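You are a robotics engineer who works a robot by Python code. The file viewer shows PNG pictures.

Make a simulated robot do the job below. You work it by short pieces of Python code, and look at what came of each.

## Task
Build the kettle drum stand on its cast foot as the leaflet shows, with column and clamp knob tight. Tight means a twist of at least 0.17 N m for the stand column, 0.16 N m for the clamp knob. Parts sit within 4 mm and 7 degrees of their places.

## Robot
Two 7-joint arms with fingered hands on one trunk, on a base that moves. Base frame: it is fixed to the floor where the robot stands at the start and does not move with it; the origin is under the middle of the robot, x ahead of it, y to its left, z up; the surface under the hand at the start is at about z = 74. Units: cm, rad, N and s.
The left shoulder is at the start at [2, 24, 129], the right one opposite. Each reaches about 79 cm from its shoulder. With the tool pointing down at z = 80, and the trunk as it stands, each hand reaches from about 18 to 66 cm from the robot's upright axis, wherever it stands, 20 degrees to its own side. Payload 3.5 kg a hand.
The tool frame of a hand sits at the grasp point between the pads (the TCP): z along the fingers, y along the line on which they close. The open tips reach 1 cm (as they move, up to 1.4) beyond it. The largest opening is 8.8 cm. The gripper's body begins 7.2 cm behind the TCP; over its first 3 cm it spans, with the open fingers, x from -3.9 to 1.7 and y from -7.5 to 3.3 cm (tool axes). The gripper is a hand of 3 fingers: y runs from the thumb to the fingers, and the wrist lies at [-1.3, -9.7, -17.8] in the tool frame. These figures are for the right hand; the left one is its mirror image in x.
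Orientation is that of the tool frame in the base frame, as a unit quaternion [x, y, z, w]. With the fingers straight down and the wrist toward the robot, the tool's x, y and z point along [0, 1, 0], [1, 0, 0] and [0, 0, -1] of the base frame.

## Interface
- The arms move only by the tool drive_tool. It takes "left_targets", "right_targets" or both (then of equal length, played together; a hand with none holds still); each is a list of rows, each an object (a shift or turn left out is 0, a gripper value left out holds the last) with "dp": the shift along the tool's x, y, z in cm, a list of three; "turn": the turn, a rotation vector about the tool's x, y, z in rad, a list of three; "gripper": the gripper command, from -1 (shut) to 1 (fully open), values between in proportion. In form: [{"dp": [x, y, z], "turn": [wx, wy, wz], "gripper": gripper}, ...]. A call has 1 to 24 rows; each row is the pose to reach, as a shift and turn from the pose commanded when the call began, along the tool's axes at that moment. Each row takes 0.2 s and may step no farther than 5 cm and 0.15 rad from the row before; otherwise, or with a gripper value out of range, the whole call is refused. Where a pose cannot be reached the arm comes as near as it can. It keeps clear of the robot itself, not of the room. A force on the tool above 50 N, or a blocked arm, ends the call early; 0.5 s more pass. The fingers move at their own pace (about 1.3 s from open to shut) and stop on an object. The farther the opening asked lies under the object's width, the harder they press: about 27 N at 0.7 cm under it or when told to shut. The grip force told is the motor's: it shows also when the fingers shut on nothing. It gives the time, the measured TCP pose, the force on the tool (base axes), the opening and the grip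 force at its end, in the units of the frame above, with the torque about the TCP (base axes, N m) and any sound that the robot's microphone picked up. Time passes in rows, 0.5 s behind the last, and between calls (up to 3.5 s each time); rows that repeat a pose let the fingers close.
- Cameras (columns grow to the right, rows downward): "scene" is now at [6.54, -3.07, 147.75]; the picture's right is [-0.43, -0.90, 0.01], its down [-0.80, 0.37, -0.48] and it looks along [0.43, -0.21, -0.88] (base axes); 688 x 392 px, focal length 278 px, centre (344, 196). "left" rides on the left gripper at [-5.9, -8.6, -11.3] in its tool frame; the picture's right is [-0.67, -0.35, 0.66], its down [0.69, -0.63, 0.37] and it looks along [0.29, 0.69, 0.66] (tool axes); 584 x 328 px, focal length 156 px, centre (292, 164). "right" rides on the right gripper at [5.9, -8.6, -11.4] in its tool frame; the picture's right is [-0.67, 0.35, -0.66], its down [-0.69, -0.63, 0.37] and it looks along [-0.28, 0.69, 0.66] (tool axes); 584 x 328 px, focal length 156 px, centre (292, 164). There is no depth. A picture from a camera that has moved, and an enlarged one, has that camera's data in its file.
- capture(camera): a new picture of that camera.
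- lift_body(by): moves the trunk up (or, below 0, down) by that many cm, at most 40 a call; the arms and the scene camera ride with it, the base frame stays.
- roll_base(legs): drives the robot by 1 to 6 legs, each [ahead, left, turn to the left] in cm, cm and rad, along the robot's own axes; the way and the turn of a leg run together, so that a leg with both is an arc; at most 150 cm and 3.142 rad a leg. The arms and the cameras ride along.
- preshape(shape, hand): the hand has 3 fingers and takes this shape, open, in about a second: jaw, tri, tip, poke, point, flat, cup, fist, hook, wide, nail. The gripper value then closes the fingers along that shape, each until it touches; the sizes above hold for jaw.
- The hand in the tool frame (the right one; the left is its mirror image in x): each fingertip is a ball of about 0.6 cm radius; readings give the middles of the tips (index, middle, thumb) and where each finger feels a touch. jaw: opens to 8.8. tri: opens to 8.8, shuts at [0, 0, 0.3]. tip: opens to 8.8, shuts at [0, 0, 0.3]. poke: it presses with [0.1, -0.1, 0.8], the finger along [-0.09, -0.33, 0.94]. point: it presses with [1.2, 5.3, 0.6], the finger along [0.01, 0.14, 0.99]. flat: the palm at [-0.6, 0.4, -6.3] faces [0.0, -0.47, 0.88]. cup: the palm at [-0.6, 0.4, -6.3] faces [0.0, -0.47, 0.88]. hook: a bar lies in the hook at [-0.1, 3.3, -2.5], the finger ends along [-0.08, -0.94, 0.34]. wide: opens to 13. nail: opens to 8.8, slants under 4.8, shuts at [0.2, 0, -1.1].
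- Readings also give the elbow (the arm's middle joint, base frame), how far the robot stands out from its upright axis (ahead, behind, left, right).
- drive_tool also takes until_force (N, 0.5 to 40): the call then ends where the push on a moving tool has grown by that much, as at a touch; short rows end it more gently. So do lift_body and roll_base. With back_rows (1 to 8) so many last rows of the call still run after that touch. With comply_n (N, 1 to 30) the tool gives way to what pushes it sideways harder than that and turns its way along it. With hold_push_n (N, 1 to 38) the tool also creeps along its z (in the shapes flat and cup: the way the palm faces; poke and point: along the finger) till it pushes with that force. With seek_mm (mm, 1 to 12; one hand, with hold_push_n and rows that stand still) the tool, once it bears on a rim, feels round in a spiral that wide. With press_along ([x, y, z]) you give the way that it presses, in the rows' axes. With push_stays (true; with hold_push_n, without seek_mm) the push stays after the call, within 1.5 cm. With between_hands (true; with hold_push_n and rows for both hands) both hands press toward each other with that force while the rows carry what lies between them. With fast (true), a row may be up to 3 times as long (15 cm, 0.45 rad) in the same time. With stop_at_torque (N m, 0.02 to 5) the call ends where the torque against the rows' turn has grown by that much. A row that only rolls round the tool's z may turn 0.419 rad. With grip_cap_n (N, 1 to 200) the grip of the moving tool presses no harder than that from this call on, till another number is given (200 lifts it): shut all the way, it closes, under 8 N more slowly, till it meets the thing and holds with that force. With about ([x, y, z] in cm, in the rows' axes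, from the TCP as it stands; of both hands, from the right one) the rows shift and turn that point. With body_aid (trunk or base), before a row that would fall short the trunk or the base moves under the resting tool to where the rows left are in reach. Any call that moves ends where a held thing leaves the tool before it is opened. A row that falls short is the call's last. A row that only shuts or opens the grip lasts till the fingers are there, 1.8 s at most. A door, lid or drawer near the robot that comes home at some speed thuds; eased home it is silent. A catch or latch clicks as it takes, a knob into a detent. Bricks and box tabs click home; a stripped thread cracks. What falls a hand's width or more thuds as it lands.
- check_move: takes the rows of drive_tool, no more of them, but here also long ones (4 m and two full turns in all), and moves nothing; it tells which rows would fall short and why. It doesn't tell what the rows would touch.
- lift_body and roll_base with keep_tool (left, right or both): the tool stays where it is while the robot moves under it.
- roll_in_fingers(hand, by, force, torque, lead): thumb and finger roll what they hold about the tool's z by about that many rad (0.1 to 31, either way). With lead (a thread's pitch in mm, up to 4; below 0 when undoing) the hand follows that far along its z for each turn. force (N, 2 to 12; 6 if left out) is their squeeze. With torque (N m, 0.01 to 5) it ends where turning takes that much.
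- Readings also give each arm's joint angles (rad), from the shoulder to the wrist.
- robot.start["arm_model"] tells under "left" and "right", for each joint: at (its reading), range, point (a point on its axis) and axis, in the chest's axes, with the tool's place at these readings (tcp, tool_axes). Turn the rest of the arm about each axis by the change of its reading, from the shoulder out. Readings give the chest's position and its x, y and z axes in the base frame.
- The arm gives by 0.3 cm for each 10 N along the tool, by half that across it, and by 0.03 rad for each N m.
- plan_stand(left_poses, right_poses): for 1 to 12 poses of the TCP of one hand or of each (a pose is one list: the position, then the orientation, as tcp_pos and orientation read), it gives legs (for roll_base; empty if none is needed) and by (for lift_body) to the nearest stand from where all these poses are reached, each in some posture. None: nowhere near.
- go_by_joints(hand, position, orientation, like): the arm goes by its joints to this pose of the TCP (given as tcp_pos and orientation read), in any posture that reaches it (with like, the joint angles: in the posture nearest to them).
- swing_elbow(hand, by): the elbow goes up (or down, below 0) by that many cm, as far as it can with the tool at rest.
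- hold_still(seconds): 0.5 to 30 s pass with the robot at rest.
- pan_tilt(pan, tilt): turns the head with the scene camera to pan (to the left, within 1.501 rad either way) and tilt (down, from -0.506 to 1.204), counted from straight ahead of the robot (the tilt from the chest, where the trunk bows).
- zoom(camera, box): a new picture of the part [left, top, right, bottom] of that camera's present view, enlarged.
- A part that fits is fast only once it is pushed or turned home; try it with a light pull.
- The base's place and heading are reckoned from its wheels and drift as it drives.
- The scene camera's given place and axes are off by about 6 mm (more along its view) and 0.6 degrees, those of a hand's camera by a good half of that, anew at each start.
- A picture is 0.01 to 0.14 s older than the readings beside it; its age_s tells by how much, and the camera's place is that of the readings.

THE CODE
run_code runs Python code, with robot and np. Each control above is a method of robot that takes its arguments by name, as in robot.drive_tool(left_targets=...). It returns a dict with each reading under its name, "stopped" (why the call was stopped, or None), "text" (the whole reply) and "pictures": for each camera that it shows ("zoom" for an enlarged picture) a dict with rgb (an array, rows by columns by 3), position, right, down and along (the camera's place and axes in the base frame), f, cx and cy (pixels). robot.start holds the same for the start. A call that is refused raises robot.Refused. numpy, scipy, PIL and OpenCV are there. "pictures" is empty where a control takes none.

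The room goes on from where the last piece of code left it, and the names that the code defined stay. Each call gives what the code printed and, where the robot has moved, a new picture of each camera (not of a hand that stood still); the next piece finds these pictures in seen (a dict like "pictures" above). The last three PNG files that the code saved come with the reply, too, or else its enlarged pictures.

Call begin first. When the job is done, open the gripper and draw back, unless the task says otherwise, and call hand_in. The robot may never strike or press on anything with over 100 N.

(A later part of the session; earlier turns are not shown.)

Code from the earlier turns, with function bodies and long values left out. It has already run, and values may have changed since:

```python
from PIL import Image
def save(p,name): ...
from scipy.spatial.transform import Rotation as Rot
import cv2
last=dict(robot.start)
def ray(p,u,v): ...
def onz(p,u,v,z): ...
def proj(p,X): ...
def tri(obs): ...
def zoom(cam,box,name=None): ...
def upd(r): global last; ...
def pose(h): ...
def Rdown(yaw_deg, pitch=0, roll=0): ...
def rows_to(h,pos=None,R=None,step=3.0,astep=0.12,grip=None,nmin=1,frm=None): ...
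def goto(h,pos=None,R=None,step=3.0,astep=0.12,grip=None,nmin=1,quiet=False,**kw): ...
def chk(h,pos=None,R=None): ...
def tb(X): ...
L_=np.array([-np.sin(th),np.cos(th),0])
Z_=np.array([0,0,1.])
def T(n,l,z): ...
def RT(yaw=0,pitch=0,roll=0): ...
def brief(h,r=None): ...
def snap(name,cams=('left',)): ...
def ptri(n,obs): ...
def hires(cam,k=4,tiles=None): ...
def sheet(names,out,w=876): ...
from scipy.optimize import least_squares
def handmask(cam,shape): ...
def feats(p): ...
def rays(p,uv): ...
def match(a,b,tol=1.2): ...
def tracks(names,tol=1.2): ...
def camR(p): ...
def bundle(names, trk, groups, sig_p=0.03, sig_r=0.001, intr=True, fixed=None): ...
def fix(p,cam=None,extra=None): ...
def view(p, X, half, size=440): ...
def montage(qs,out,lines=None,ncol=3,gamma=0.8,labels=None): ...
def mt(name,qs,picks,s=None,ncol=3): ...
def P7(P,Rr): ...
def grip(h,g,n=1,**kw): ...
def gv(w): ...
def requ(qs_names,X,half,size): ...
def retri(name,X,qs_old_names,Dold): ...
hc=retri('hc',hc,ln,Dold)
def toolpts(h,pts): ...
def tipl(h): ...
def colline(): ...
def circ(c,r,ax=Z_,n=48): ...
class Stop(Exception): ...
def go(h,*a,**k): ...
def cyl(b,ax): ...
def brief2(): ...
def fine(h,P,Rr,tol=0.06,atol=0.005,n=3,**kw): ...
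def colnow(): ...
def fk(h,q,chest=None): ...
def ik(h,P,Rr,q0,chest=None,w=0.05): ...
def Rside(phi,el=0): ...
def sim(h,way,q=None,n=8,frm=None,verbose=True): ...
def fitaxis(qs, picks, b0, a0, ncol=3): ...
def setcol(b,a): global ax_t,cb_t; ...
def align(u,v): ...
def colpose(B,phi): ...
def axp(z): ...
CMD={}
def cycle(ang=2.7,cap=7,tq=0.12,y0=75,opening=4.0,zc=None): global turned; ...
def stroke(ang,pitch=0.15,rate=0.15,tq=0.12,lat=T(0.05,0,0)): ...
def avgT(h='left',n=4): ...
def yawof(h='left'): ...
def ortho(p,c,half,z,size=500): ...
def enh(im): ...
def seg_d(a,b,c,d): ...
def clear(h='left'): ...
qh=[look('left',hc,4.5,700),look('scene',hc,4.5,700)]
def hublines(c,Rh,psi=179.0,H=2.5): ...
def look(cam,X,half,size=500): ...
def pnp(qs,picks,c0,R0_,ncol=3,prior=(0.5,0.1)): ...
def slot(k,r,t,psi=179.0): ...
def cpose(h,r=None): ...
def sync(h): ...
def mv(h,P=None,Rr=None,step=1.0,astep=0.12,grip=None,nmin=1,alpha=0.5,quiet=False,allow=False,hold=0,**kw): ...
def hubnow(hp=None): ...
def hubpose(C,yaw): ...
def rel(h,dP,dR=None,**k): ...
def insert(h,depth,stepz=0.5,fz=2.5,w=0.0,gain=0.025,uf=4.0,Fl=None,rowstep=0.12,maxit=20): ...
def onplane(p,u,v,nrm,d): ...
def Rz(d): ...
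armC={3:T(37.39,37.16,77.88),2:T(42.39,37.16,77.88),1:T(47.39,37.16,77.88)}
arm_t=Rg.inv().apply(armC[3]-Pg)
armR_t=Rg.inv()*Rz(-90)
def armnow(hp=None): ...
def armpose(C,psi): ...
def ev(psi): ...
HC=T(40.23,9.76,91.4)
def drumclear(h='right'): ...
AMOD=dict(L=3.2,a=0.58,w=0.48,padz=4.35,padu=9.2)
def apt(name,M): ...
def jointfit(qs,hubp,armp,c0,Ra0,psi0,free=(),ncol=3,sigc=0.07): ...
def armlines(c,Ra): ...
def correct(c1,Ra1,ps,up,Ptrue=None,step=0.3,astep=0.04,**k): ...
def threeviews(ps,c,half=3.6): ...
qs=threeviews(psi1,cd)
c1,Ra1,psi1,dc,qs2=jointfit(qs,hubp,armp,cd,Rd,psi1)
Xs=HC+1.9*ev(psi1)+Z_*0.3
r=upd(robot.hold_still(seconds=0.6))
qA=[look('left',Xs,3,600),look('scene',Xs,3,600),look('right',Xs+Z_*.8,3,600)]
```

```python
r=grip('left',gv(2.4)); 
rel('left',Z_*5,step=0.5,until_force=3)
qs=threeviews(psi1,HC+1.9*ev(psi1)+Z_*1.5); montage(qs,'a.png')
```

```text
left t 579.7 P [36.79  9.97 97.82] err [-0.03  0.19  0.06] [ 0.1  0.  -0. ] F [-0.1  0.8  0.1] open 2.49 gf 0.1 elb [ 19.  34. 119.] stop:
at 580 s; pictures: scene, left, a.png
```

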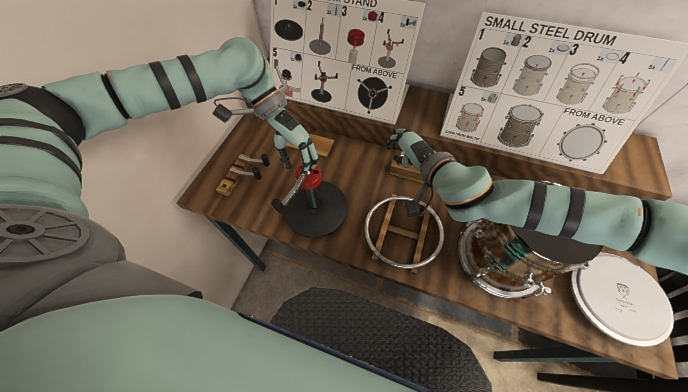

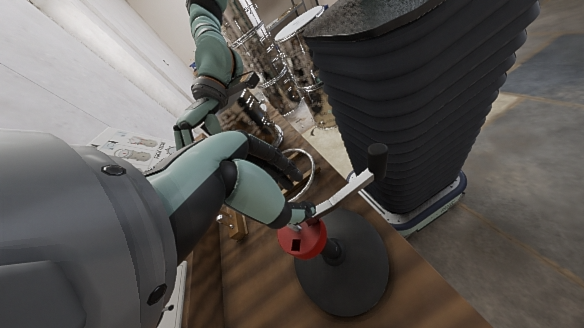

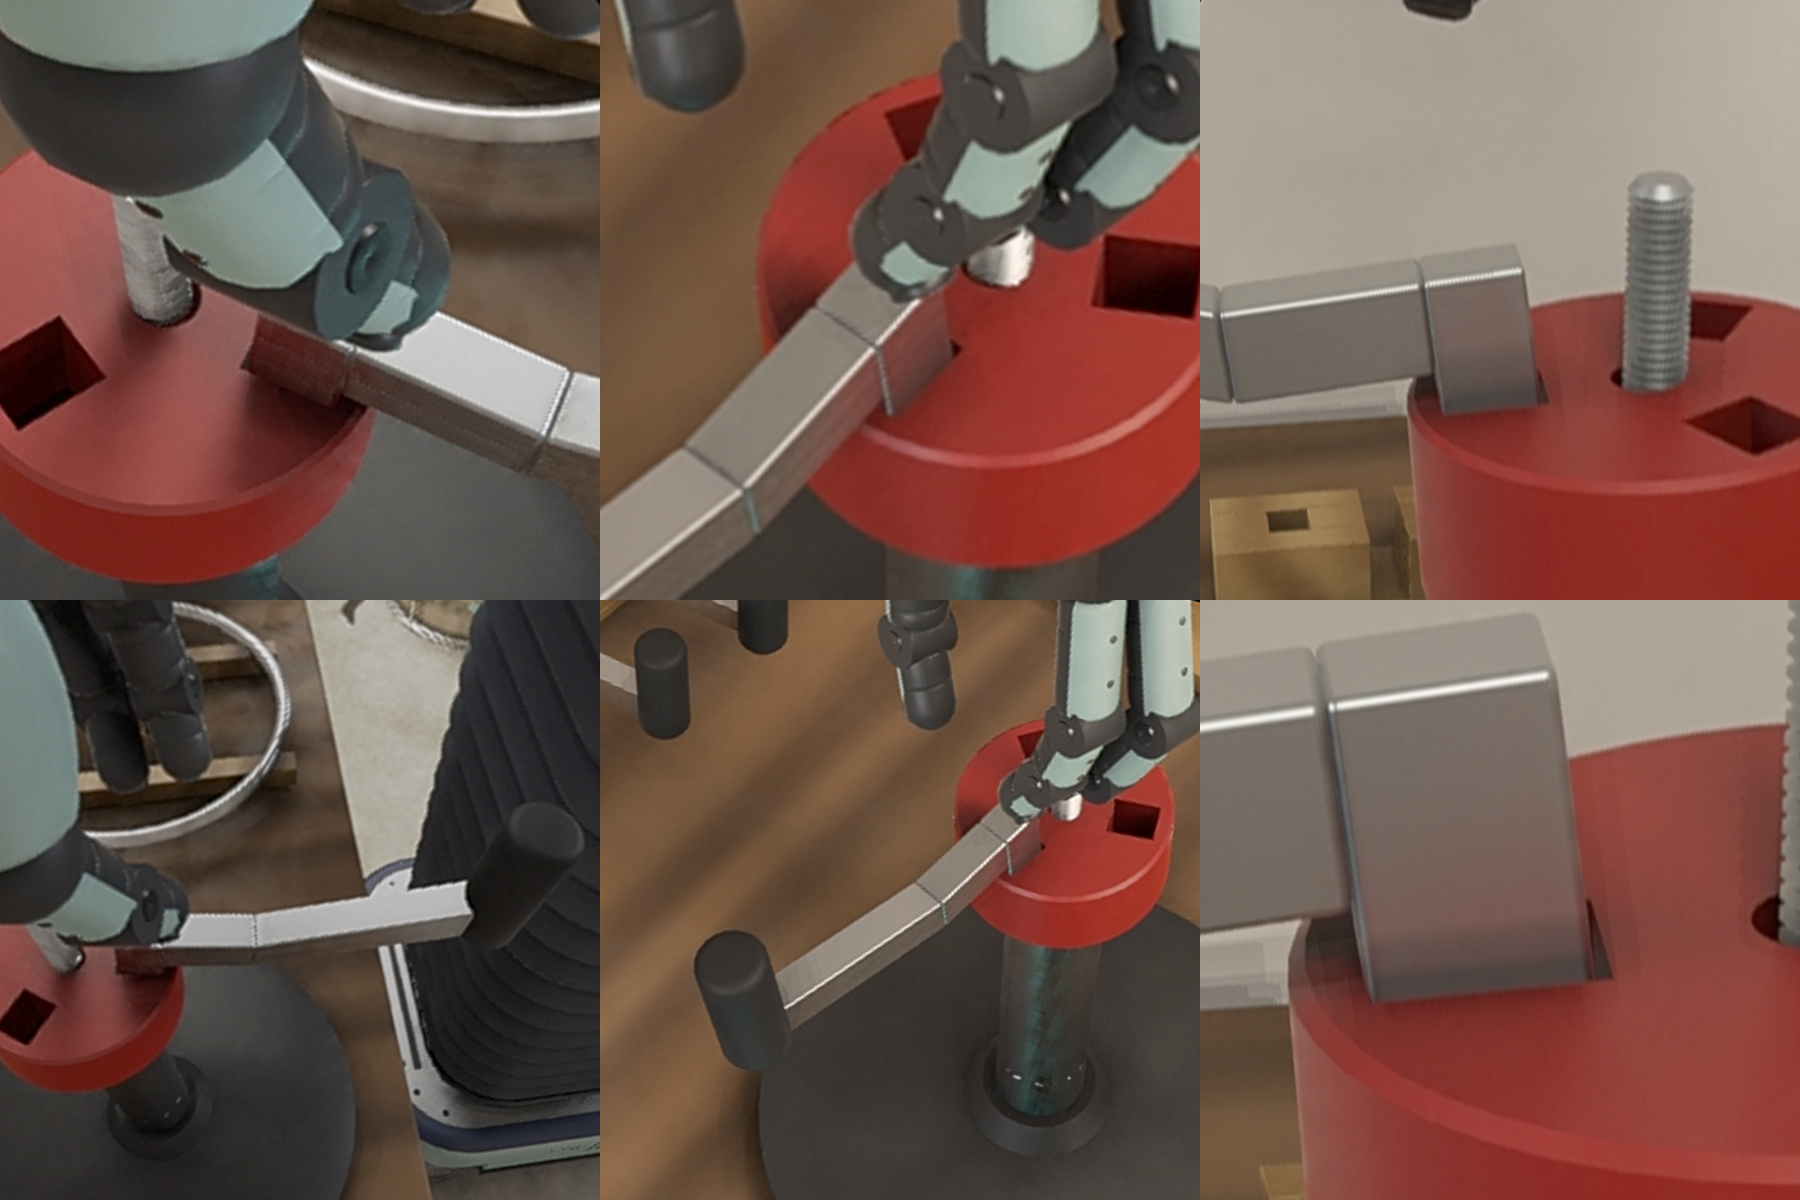

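```python
q=qh[0]; Xc=onz(q,273.5,413.5,hc[2])
im=np.clip(q['rgb'][380:560,200:380].astype(float)*2.5,0,255).astype(np.uint8); im=cv2.resize(im,None,fx=5,fy=5,interpolation=cv2.INTER_CUBIC)
for d in (1.4,1.6,1.8,2.0,2.2,2.4):
    u,v=proj(q,Xc-Z_*d); print(d,u,v); cv2.circle(im,(int((u-200)*5),int((v-380)*5)),3,(0,255,0),-1); cv2.putText(im,str(d),(int((u-200)*5)-50,int((v-380)*5)+5),0,0.5,(0,255,0),1)
Image.fromarray(im).save('a.png')
p=qs[5]
for u,v in [(1334,706),(1553,672),(1375,1001),(1588,981)]: print(tb(onplane(p,u-1200,v-600,L_,9.76+0.1-0.49)))
```

```text
1.4 278.0221625024116 464.5627148859126
1.6 278.62490716797856 471.3687018424707
1.8 279.21764086033363 478.06164830776504
2.0 279.8006109333877 484.6443473176978
2.2 280.3740566586996 491.11950064501264
2.4 280.93820955291767 497.4897224966504
[37.391  9.37  93.143]
[38.526  9.37  93.257]
[37.585  9.37  91.482]
[38.721  9.37  91.513]
at 580 s; pictures: a.png
```

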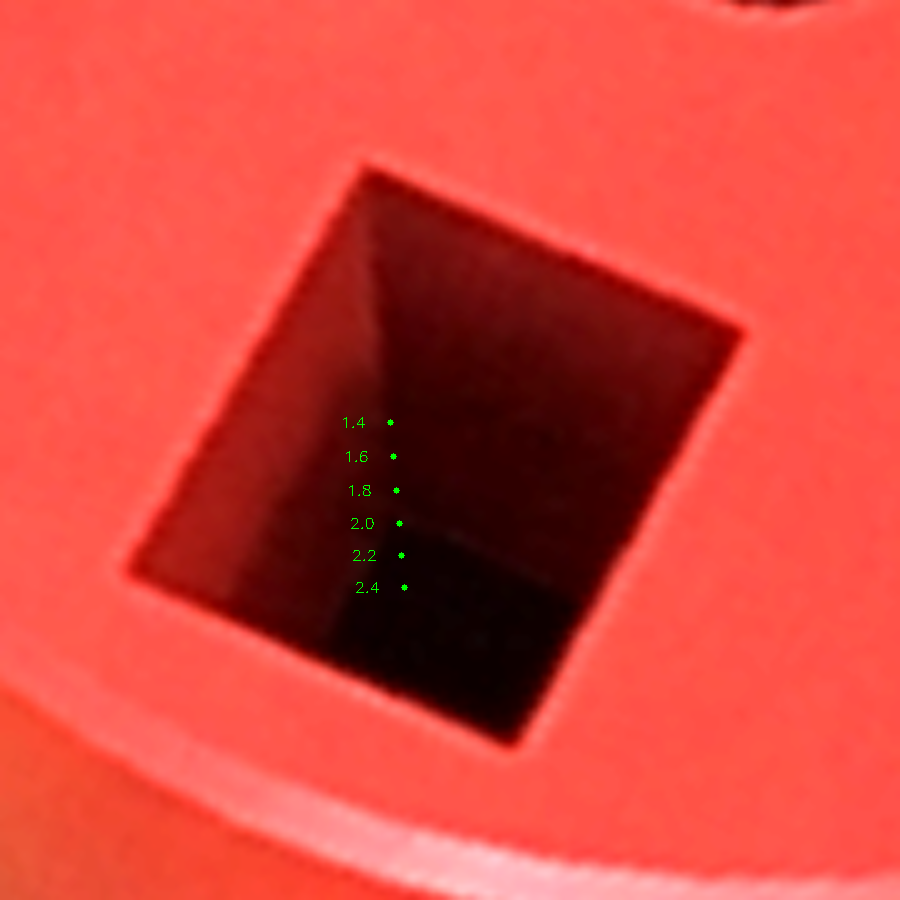

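```python
def pressarm(ps,yaw,top=93.2,r_=2.1,F=5,cxy=None):
    Rr=RT(yaw); off=Rr.apply([-0.1,-0.1,0.8]); X=HC+r_*ev(ps) if cxy is None else np.array(cxy,float)
    X=np.array([X[0],X[1],top])
    mv('left',X+Z_*3-off,Rr,step=1.0,astep=0.1)
    mv('left',X+Z_*0.6-off,Rr,step=0.5,until_force=3)
    q0=[look('right',X,2.6,600),look('scene',X,2.6,600)]
    r=rel('left',-Z_*1.5,step=0.07,until_force=F,allow=True)
    r=upd(robot.hold_still(seconds=0.6)); print('F',tb(r['left_mean force']),'tip z',cpose('left')[0][2]-0.8,r.get('left_touch'))
    return q0+[look('right',X,2.6,600),look('scene',X,2.6,600)]
mv('left',HC+2.1*ev(psi1)+Z_*8,RT(psi1+90),step=1,astep=0.08)
r=upd(robot.preshape(shape='poke',hand='left')); print(r['left_fingertips'])
qp=pressarm(psi1,psi1+90)
montage(qp,'a.png',ncol=2)
```

```text
left t 580.9 P [38.18  9.85 99.23] err [ 0.05 -0.03 -0.17] [ 0.2 -0.1 -0. ] F [-0.1  0.6 -0.5] open 2.49 gf 0.0 elb [ 16.  36. 120.] stop: 
[[-0.06, 0.51, 0.41], [0.78, -0.34, -3.71], [-0.86, 0.24, -3.14]]
left t 583.5 P [38.14  9.88 97.04] err [-0.09  0.1   0.04] [ 0.  -0.   0.1] F [-0.  -0.4  0.1] open 0.01 gf 0.0 elb [ 16.  36. 119.] stop: 
left t 585.0 P [38.27  9.83 94.52] err [ 0.04  0.05 -0.08] [-0.1  0.1  0.1] F [-0.2  0.6  0.3] open 0.01 gf 0.1 elb [ 16.  35. 118.] stop: 
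left t 588.8 P [38.36  9.63 93.84] err [ 0.11 -0.17  0.78] [ 0.  -0.   0.1] F [-0.3  0.1 -0.1] open 0.01 gf 0.2 elb [ 16.  35. 117.] stop: stopped in row 16 (left hand): the force on the tool changed by as muc
F [-0.279  0.191  1.11 ] tip z 93.05971597677689 [[-0.41, 0.44, 0.9], None, None]
at 589 s; pictures: scene, left, a.png
```

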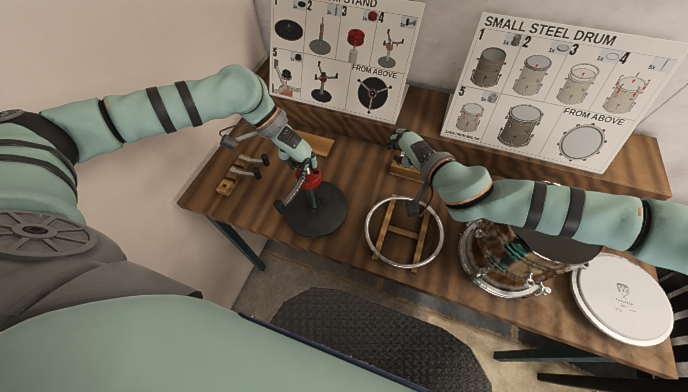

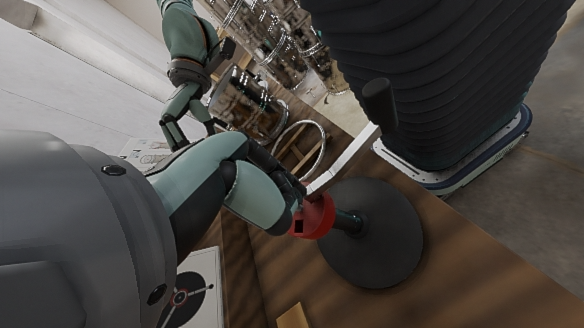

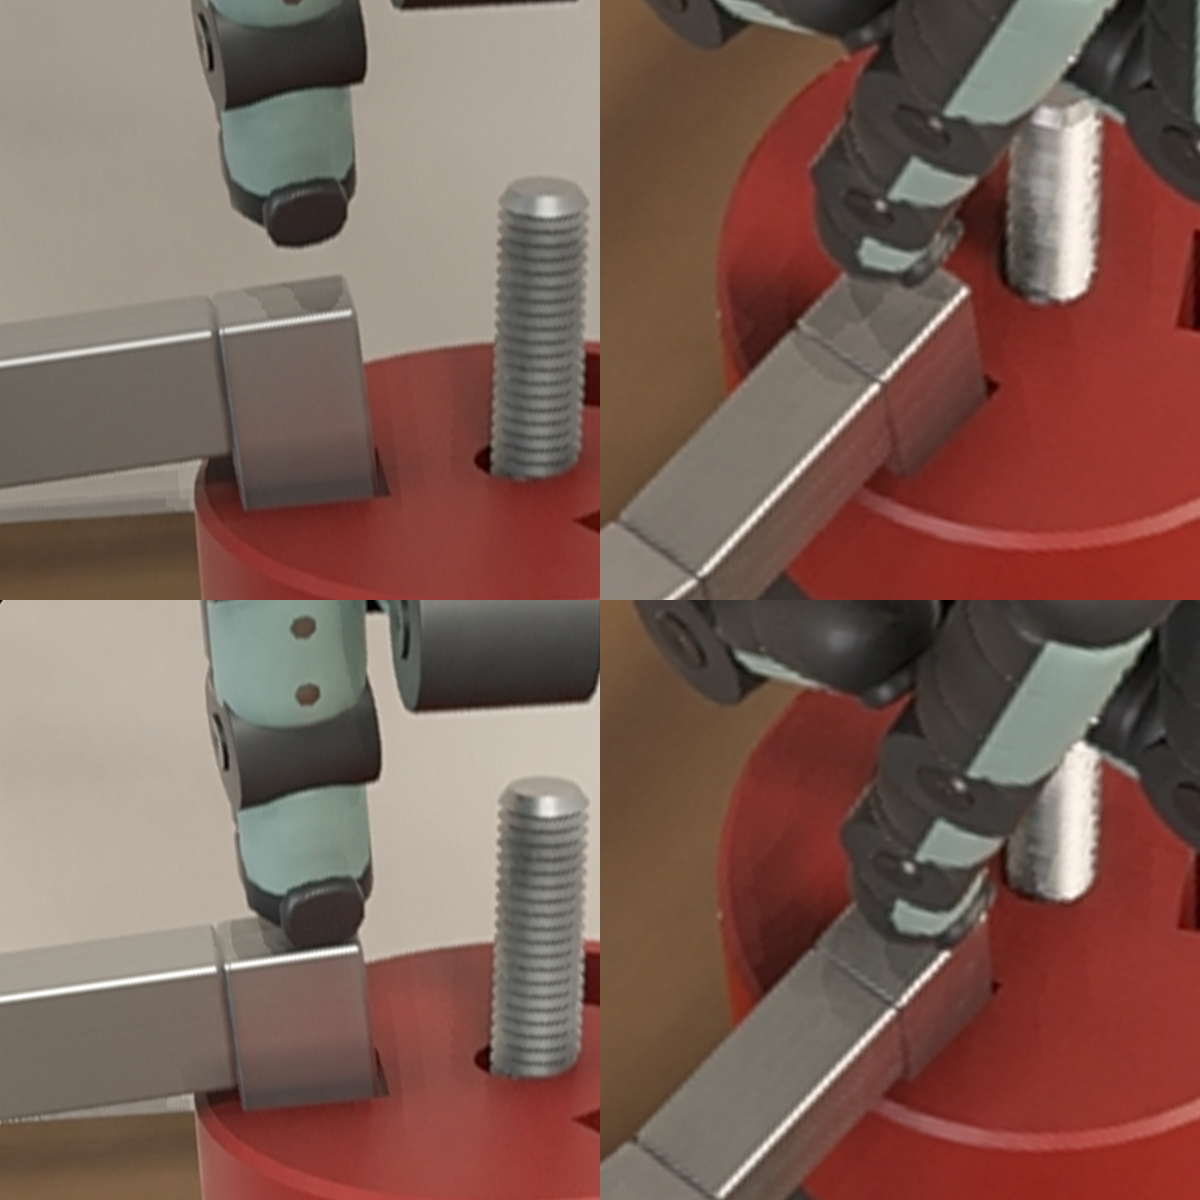

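```python
def swing(ps0,ps1,r_=4.3,z=92.5,op=1.7):
    def PR(ps): return HC*[1,1,0]+r_*ev(ps)+Z_*z, RT(ps+90)
    P,Rr=PR(ps0)
    mv('left',P+Z_*3,Rr,step=1,astep=0.1,grip=gv(2.6))
    mv('left',P,Rr,step=0.3,until_force=3)
    grip('left',gv(op))
    n=int(np.ceil(abs(ps1-ps0)/20)); 
    for k in range(1,n+1):
        p0,r0=CMD['left']; rows=[]
        for j in range(1,7):
            P,Rr=PR(ps0+(ps1-ps0)*(k-1+j/6)/n)
            rows.append(dict(dp=[float(x) for x in r0.inv().apply(P-p0)],turn=[float(x) for x in (r0.inv()*Rr).as_rotvec()]))
        r=upd(robot.drive_tool(left_targets=rows,until_force=3)); CMD['left']=(P,Rr); brief('left',r)
        if r['stopped'] or 'leant' in r['text']: sync('left'); raise Stop(r['stopped'])
    grip('left',gv(2.6))
    rel('left',Z_*7,step=0.7,until_force=3)
rel('left',Z_*6,step=0.7)
upd(robot.preshape(shape='jaw',hand='left'))
swing(psi1,psi1+126)
qs=[look(k,HC+Z_*1,5,600) for k in ('left','scene','right')]; montage(qs,'a.png',hublines(HC,Rz(0),177)[3:])
```

```text
left t 591.5 P [38.31  9.82 99.89] err [-0.04  0.18  0.05] [-0.1 -0.1  0. ] F [0.9 0.  0. ] open 0.01 gf 0.1 elb [ 16.  36. 121.] stop: 
left t 594.3 P [35.73 10.18 95.59] err [-0.21  0.17  0.09] [-0.1  0.1  0.1] F [0.4 0.6 0.5] open 2.62 gf 0.2 elb [ 14.  36. 119.] stop: 
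left t 597.0 P [35.83  9.94 92.59] err [-0.11 -0.07  0.09] [ 0.   0.  -0.1] F [ 0.6 -1.6 -0.3] open 2.68 gf 0.0 elb [ 15.  36. 117.] stop: 
left t 599.9 T-pos [36.097  8.685 92.43 ] yaw -75.3 z [ 0.002 -0.008 -1.   ] F [-0.7  0.2  0. ] T [ 0.02 -0.01 -0.01] open 1.78 gf 0.1 elb [ 13.  36. 117.] stop: None
left t 601.5 T-pos [36.687  7.542 92.39 ] yaw -57.3 z [-0.004 -0.005 -1.   ] F [0.3 0.4 0.6] T [ 0.01 -0.02  0.  ] open 1.78 gf 0.2 elb [ 13.  36. 117.] stop: None
left t 603.1 T-pos [37.648  6.576 92.49 ] yaw -39.1 z [ 0.001 -0.004 -1.   ] F [-0.2  0.7 -0.5] T [ 0.02 -0.02 -0.02] open 1.78 gf 0.0 elb [ 12.  35. 114.] stop: None
left t 604.7 T-pos [38.845  5.855 92.36 ] yaw -21.2 z [ 0.006 -0.008 -1.   ] F [ 0.7  0.7 -0.7] T [-0.03 -0.01  0.01] open 1.78 gf 0.2 elb [ 12.  33. 110.] stop: None
left t 606.3 T-pos [40.04   5.605 92.4  ] yaw -3.3 z [-0.001 -0.004 -1.   ] F [-0.7 -0.1  0. ] T [0.03 0.   0.02] open 1.78 gf 0.0 elb [ 14.  30. 107.] stop: None
left t 608.0 T-pos [41.314  5.698 92.38 ] yaw 14.6 z [ 0.001 -0.003 -1.   ] F [0.2 0.1 0. ] T [-0.04 -0.01  0.03] open 1.78 gf 0.0 elb [ 14.  27. 105.] stop: None
left t 609.7 T-pos [42.725  6.264 92.46 ] yaw 32.5 z [-0.001 -0.004 -1.   ] F [-0.8 -0.7 -0.1] T [ 0.02 -0.02  0.  ] open 1.78 gf 0.1 elb [ 16.  22. 102.] stop: None
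left t 613.6 P [42.62  6.23 99.39] err [ 0.07  0.08 -0.11] [-0.2  0.1 -0.4] F [ 0.3 -0.4  0.6] open 2.54 gf 0.0 elb [ 16.  18. 100.] stop:
at 614 s; pictures: scene, left, a.png
```

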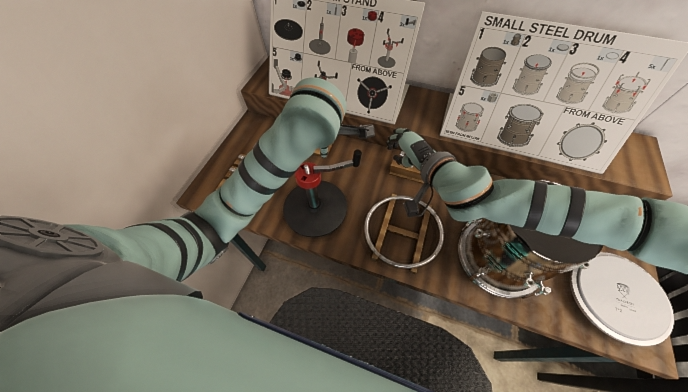

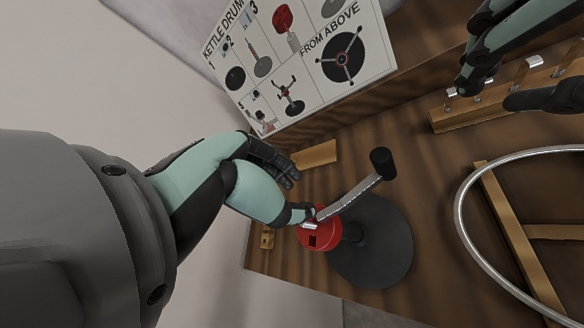

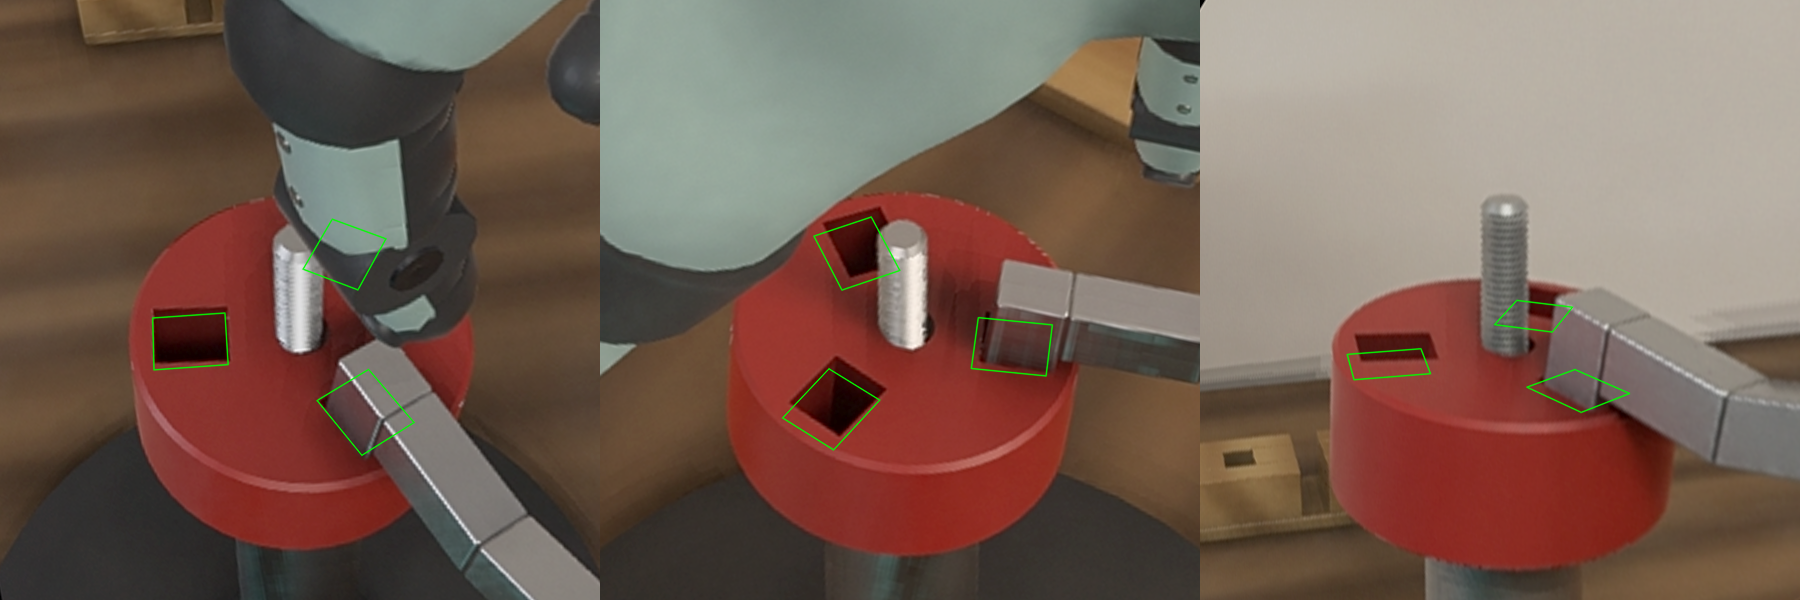

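```python
def approach_arm(k,u=2.3):
    Pa=armC[k]-u*L_-Z_*0.45
    mv('left',CMD['left'][0]*[1,1,0]+Z_*103,step=1.2)
    mv('left',[Pa[0],Pa[1],101],RT(0),step=1.5,astep=0.1,grip=gv(3.0)); print(clear())
    mv('left',Pa+Z_*4,RT(0),step=1.2,until_force=4); print(clear())
    mv('left',Pa+Z_*1.2,RT(0),step=0.5,until_force=3)
    mv('left',Pa,RT(0),step=0.15,until_force=3)
    return Pa
Pa=approach_arm(2)
qs=[look('left',Pa,5,700),look('scene',Pa,5,700)]
droop=Rot.from_euler('y',3,degrees=True)
montage(qs,'a.png',armlines(armC[2],Rz(-90)*droop)+tipl('left')); brief2()
```

```text
left t 614.7 P [ 42.51   6.23 102.84] err [-0.04  0.09 -0.16] [-0.1  0.   0. ] F [ 0.3 -0.4 -0.9] open 2.54 gf 0.1 elb [17.  9. 99.] stop: 
left t 619.1 P [ 42.54  35.08 100.93] err [ 0.15  0.22 -0.07] [-0.1 -0.3  0. ] F [-0.9  0.3 -0.2] open 3.02 gf 0.1 elb [  8.  30. 105.] stop: 
35.4
left t 627.4 P [42.45 34.74 81.42] err [ 0.06 -0.12 -0.01] [ 0.  -0.2  0.1] F [-1.   0.  -0.2] open 3.02 gf 0.1 elb [  7.  24. 100.] stop: 
27.6
left t 628.9 P [42.39 34.85 78.56] err [-0.   -0.01 -0.07] [-0.3  0.4  0. ] F [ 0.7  0.4 -0.7] open 3.02 gf 0.1 elb [  7.  23. 100.] stop: 
left t 630.9 P [42.38 35.03 77.42] err [-0.01  0.17 -0.01] [0.4 0.2 0.1] F [ 1.3  0.1 -0.2] open 3.02 gf 0.0 elb [  7.  23. 100.] stop: 
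   chest [ -1.6 -14.9 126.1] relb [ 30. -48. 116.] jl [0.106, 0.449, 0.387, 1.271, 1.0, -1.098, -0.255]
at 631 s; pictures: scene, left, a.png
```

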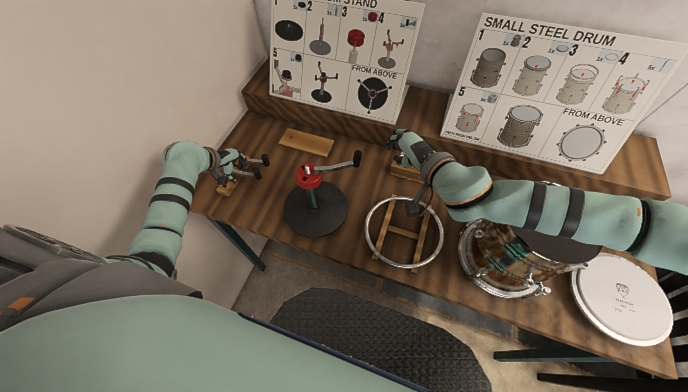

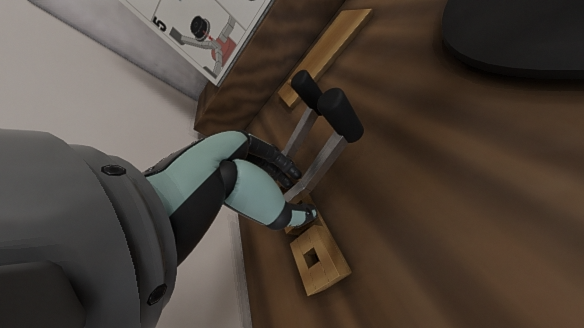

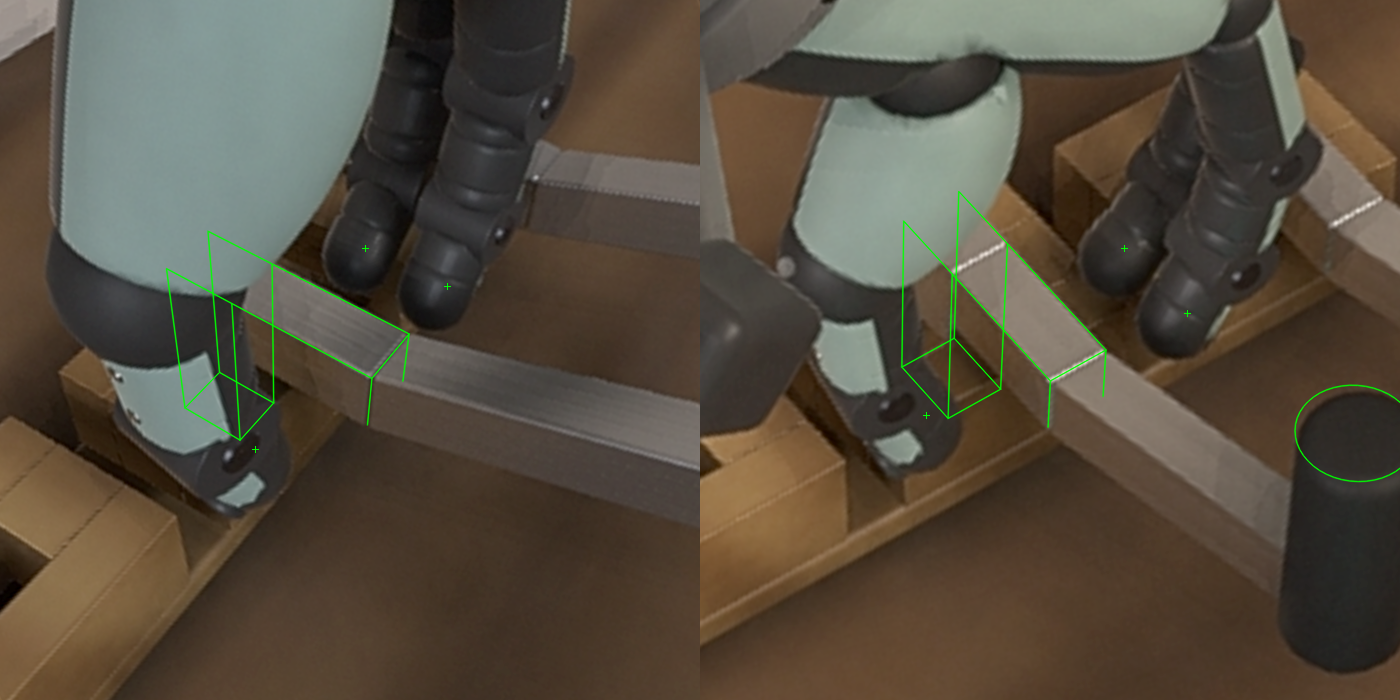

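```python
def take_arm(k):
    global arm_t,armR_t
    r=grip('left',gv(1.6)); r=grip('left',-1,grip_cap_n=5); r=grip('left',-1,n=3,grip_cap_n=10); brief('left',r); print(r['left_fingertips'])
    Pg,Rg=CMD['left']
    arm_t=Rg.inv().apply(armC[k]-Pg); armR_t=Rg.inv()*Rz(-90)*droop
    rel('left',T(0,0,2.8),step=0.2,until_force=5)
    if last['left_opening']<0.2: raise Stop('empty')
    mv('left',T(tb(Pg)[0]-1,33,92),step=1.3)
take_arm(2)
psi1=175
mv('left',T(38,26,100),RT(-20),step=1.3,astep=0.1)
mv('left',*armpose(HC+2.1*ev(psi1)+Z_*8.5,psi1),step=1.3,astep=0.1); brief2()
mv('left',*armpose(HC+2.1*ev(psi1)+Z_*5.0,psi1),step=0.6,until_force=3)
def threeviews(ps,c,half=3.6,up=1.3):
    X=HC+1.9*ev(ps)+Z_*up
    return [look(k,X,half,600) for k in ('left','scene','right')]+[look(k,c+4.5*ev(ps)+Z_,7.5,600) for k in ('left','scene')]+[look('right',HC+1.9*ev(ps)+Z_*0.4,1.6,600)]
c,Ra=armnow(); qs=threeviews(psi1,c,half=4.2,up=1.8); montage(qs,'a.png')
```

```text
left t 634.2 T-pos [42.389 34.966 77.44 ] yaw 0.0 z [ 0.001  0.004 -1.   ] F [ 1.  -0.4 -0.1] T [ 0.06 -0.03  0.  ] open 0.55 gf 9.8 elb [ 7. 23. 99.] stop: None
   >> left_touch: [[-0.56, 0.36, 0.21], [0.99, 0.33, 0.35], [-0.05, -0.58, 0.13]]
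[[-0.59, 0.68, 0.22], [0.99, 0.85, 0.24], [0.0, -1.0, 0.18]]
left t 637.3 P [42.42 34.98 80.2 ] err [ 0.03  0.04 -0.03] [ 0.2 -0.   0. ] F [ 0.2 -0.1 -0.4] open 0.61 gf 9.9 elb [  7.  23. 100.] stop: 
left t 639.7 P [41.41 33.07 91.86] err [ 0.02  0.07 -0.14] [ 0.2 -0.1  0. ] F [ 1.2 -0.2 -0.2] open 0.54 gf 9.9 elb [  5.  26. 101.] stop: 
left t 641.8 P [ 38.  26. 100.] err [-0.  0. -0.] [-0.  -0.2 -0.3] F [ 0.9  0.4 -0.8] open 0.55 gf 10.5 elb [  4.  29. 104.] stop: 
left t 645.0 P [35.96 10.12 99.9 ] err [ 0.05 -0.03  0.34] [-0.   0.1 -0.1] F [ 0.5  0.2 -0.4] open 0.55 gf 10.2 elb [ 14.  30. 107.] stop: 
   chest [ -1.4 -14.8 126. ] relb [ 30. -49. 115.] jl [0.347, 0.799, -0.106, 1.934, 2.307, -2.171, -0.208]
left t 646.9 P [35.79 10.04 96.01] err [-0.12 -0.1  -0.06] [0.  0.1 0.1] F [-0.5  0.4 -0.4] open 0.55 gf 10.1 elb [ 13.  28. 105.] stop:
at 647 s; pictures: scene, left, a.png
```

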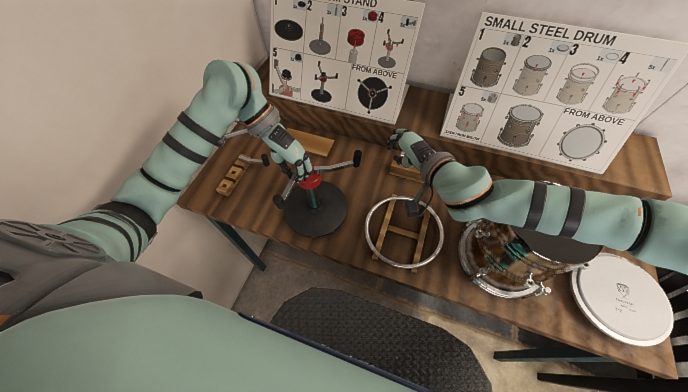

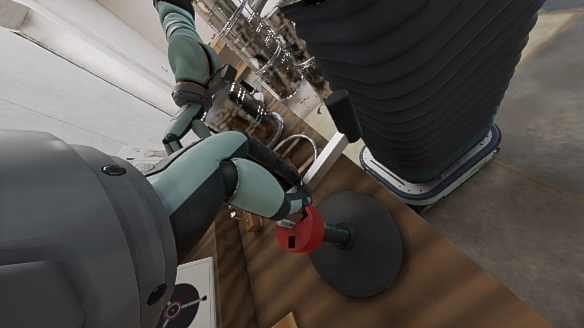

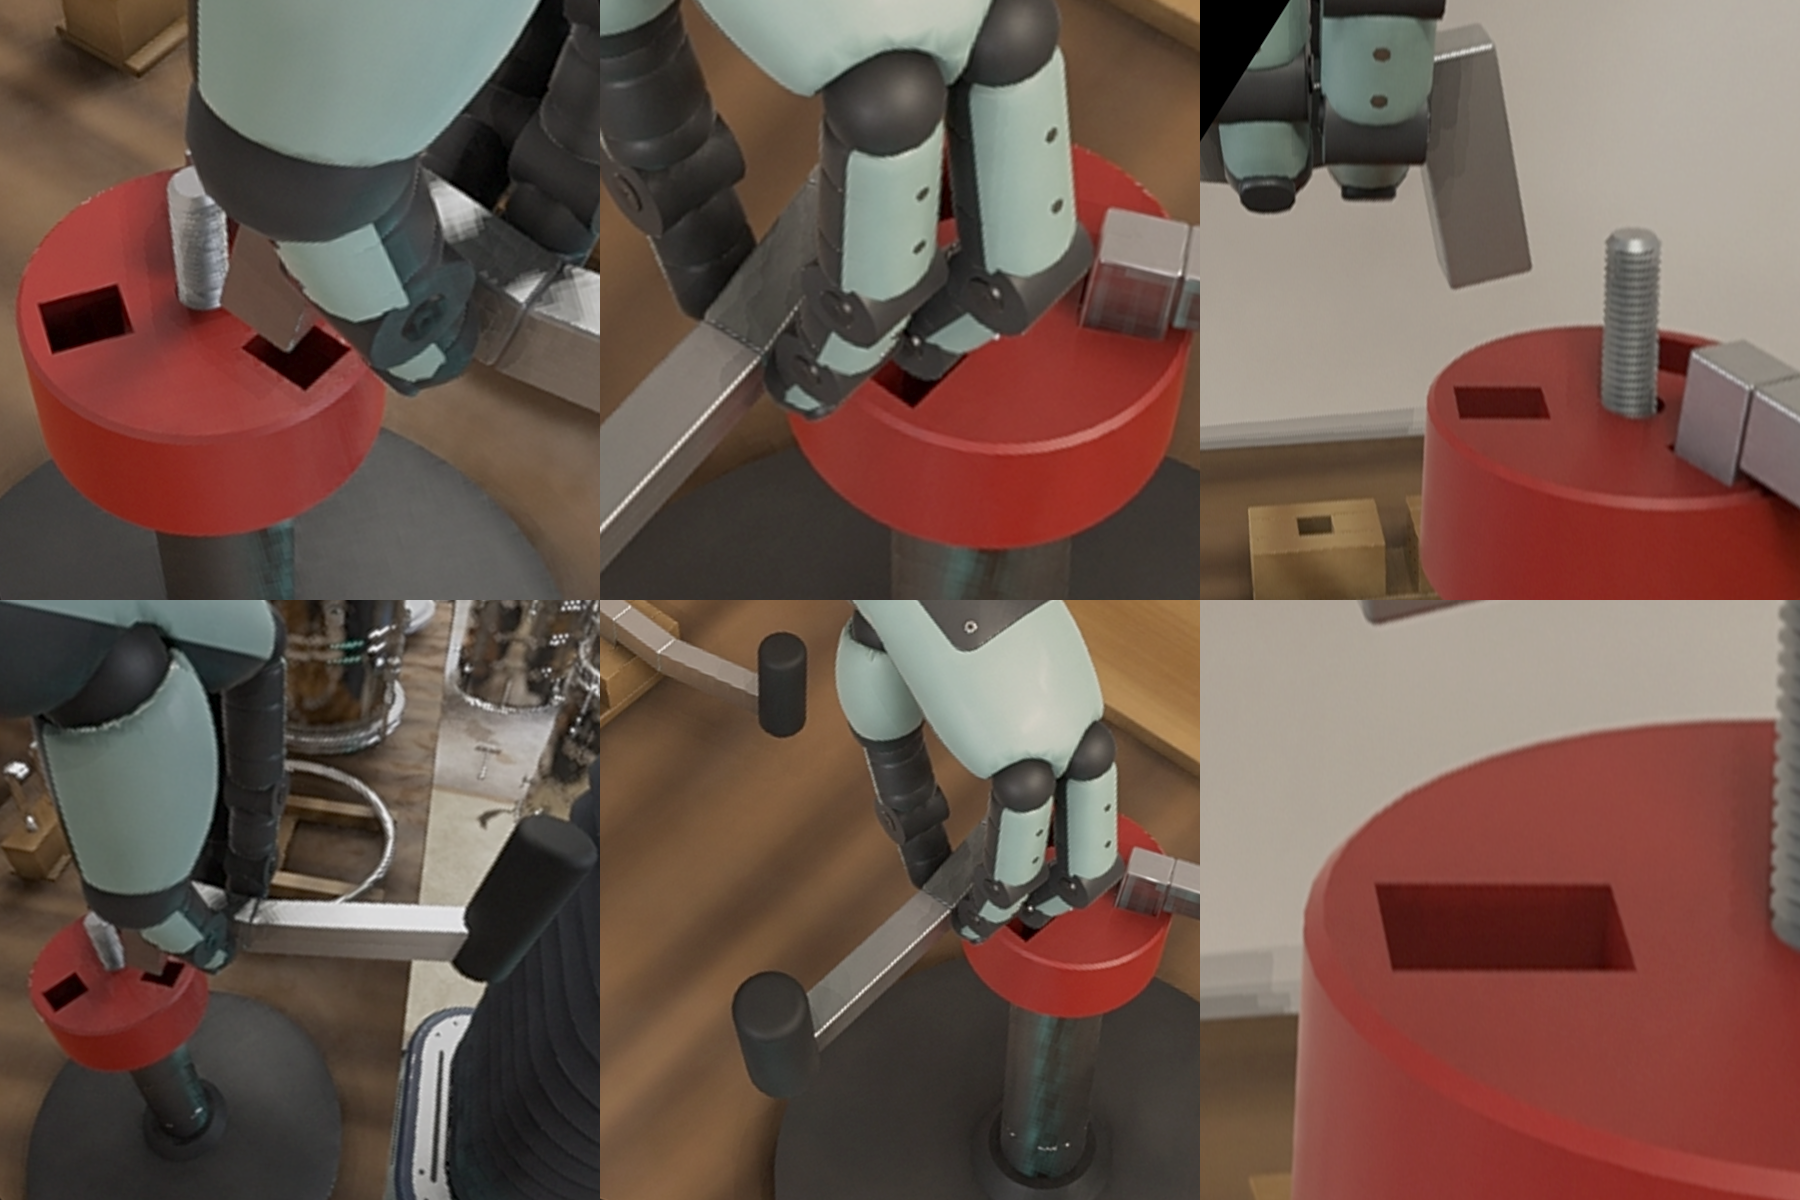

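```python
def jointfit2(qs,hubp,armp,c0,Ra0,psi0,ncol=3,sigc=0.09):
    S_=qs[0]['rgb'].shape[0]
    def ob(u,v): i=int(v//S_)*ncol+int(u//S_); return (i%3,*ray(qs[i],u%S_+.5,v%S_+.5))
    H=[(*ob(u,v),m) for u,v,*m in hubp]; Aa=[(*ob(u,v),m) for u,v,m in armp]
    def hubf(x): return HC+x[18:21],Rot.from_rotvec([x[16],x[17],0])*Rz(psi0+np.degrees(x[6]))
    def f(x):
        Rr=Rot.from_rotvec(x[3:6])*Ra0; dc=x[7:16].reshape(3,3); out=[]; ch,Rh=hubf(x)
        for i,o,d,(k,r,t) in H: out.append(np.cross(ch+(Rh*Rot.from_euler('z',120*k,degrees=True)).apply([(1.27,2.53)[r],.535*t,0])-o-dc[i],d)/(0.015 if k==0 else 0.025))
        for i,o,d,m in Aa: out.append(np.cross(c0+x[:3]+Rr.apply(apt(m,AMOD))-o-dc[i],d)/(0.015 if m[0]=='b' else 0.03 if m[0]!='p' else 0.05))
        return np.concatenate(out+[x[:3]/1.0,x[3:6]/0.3,x[6:7]/0.1,x[7:16]/sigc,x[16:18]/0.03,x[18:21]/0.07])
    s=least_squares(f,np.zeros(21),loss='soft_l1',f_scale=2); x=s.x
    c1=c0+x[:3]; Ra1=Rot.from_rotvec(x[3:6])*Ra0; ps=psi0+np.degrees(x[6]); dc=x[7:16].reshape(3,3); ch,Rh=hubf(x)
    tip=Rh.inv().apply(c1+Ra1.apply([0,0,-AMOD['L']])-ch)-[1.9,0,0]
    print('res',np.linalg.norm(s.fun[:3*(len(H)+len(Aa))].reshape(-1,3),axis=1).round(1))
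    print('psi %.1f'%ps,'tip rel slot (out,tan,up)',tip.round(3),'tilt xyz',np.degrees((Rh.inv()*Ra1).as_rotvec()).round(1),'hub tilt',np.degrees(tb([x[16],x[17],0])).round(1),'hub c',tb(ch).round(2))
    qs2=[dict(q,position=q['position']+dc[i%3]) for i,q in enumerate(qs)]
    return dict(c=c1,Ra=Ra1,ps=ps,ch=ch,Rh=Rh,P=qs[0]['hand'][0]+dc[0],qs=qs2)
def correct2(F,up,step=0.3,astep=0.04):
    Rd=F['Rh']; cd=F['ch']+Rd.apply([1.9,0,up+AMOD['L']]); dR=Rd*F['Ra'].inv()
    dP=cd+dR.apply(F['P']-F['c'])-F['P']
    rel('left',dP,dR,step=step,astep=astep,until_force=3,nmin=2); return cd,Rd
hubp=[(241,348,0,0,-1),(305,391,0,1,-1),(350,351,0,1,1),(134,332,2,0,1),(119,284,2,0,-1),(52,353,2,1,1),(37,301,2,1,-1),
(913,409,0,1,1),(967,353,0,0,1),
(1391,970,0,1,1),(1636,970,0,0,1),(1374,883,0,1,-1),(1610,885,0,0,-1)]
armp=[(220,300,'bi-'),(290,354,'bo-'),(529,311,'l2-'),(564,265,'l2+'),(497,366,'l2b-'),(555,843,'pad+'),(705,320,'l2-'),(763,352,'l2+'),(772,1001,'pad+'),(1452,290,'bo+'),(1532,270,'bi+'),(1494,44,'ti+')]
F=jointfit2(qs,hubp,armp,c,Ra,psi1); psi1=F['ps']
cd,Rd=correct2(F,0.45)
qs=threeviews(psi1,cd); montage(qs,'a.png')
```

```text
res [0.8 1.7 1.5 0.2 1.1 0.3 0.9 1.3 1.3 1.3 0.8 1.4 1.1 1.3 1.8 1.  2.1 1.3 0.4 1.5 1.4 0.7 1.1 0.3 1.4]
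psi 176.2 tip rel slot (out,tan,up) [ 0.238 -0.724  1.781] tilt xyz [-2.4 13.   6. ] hub tilt [3.4 2.  0. ] hub c [40.31  9.72 91.53]
left t 648.7 P [36.61  9.61 95.24] err [-0.01 -0.12  0.04] [-0.  -0.1 -0.1] F [ 0.1  0.8 -0.3] open 0.62 gf 10.1 elb [ 17.  28. 107.] stop:
at 649 s; pictures: scene, left, a.png
```

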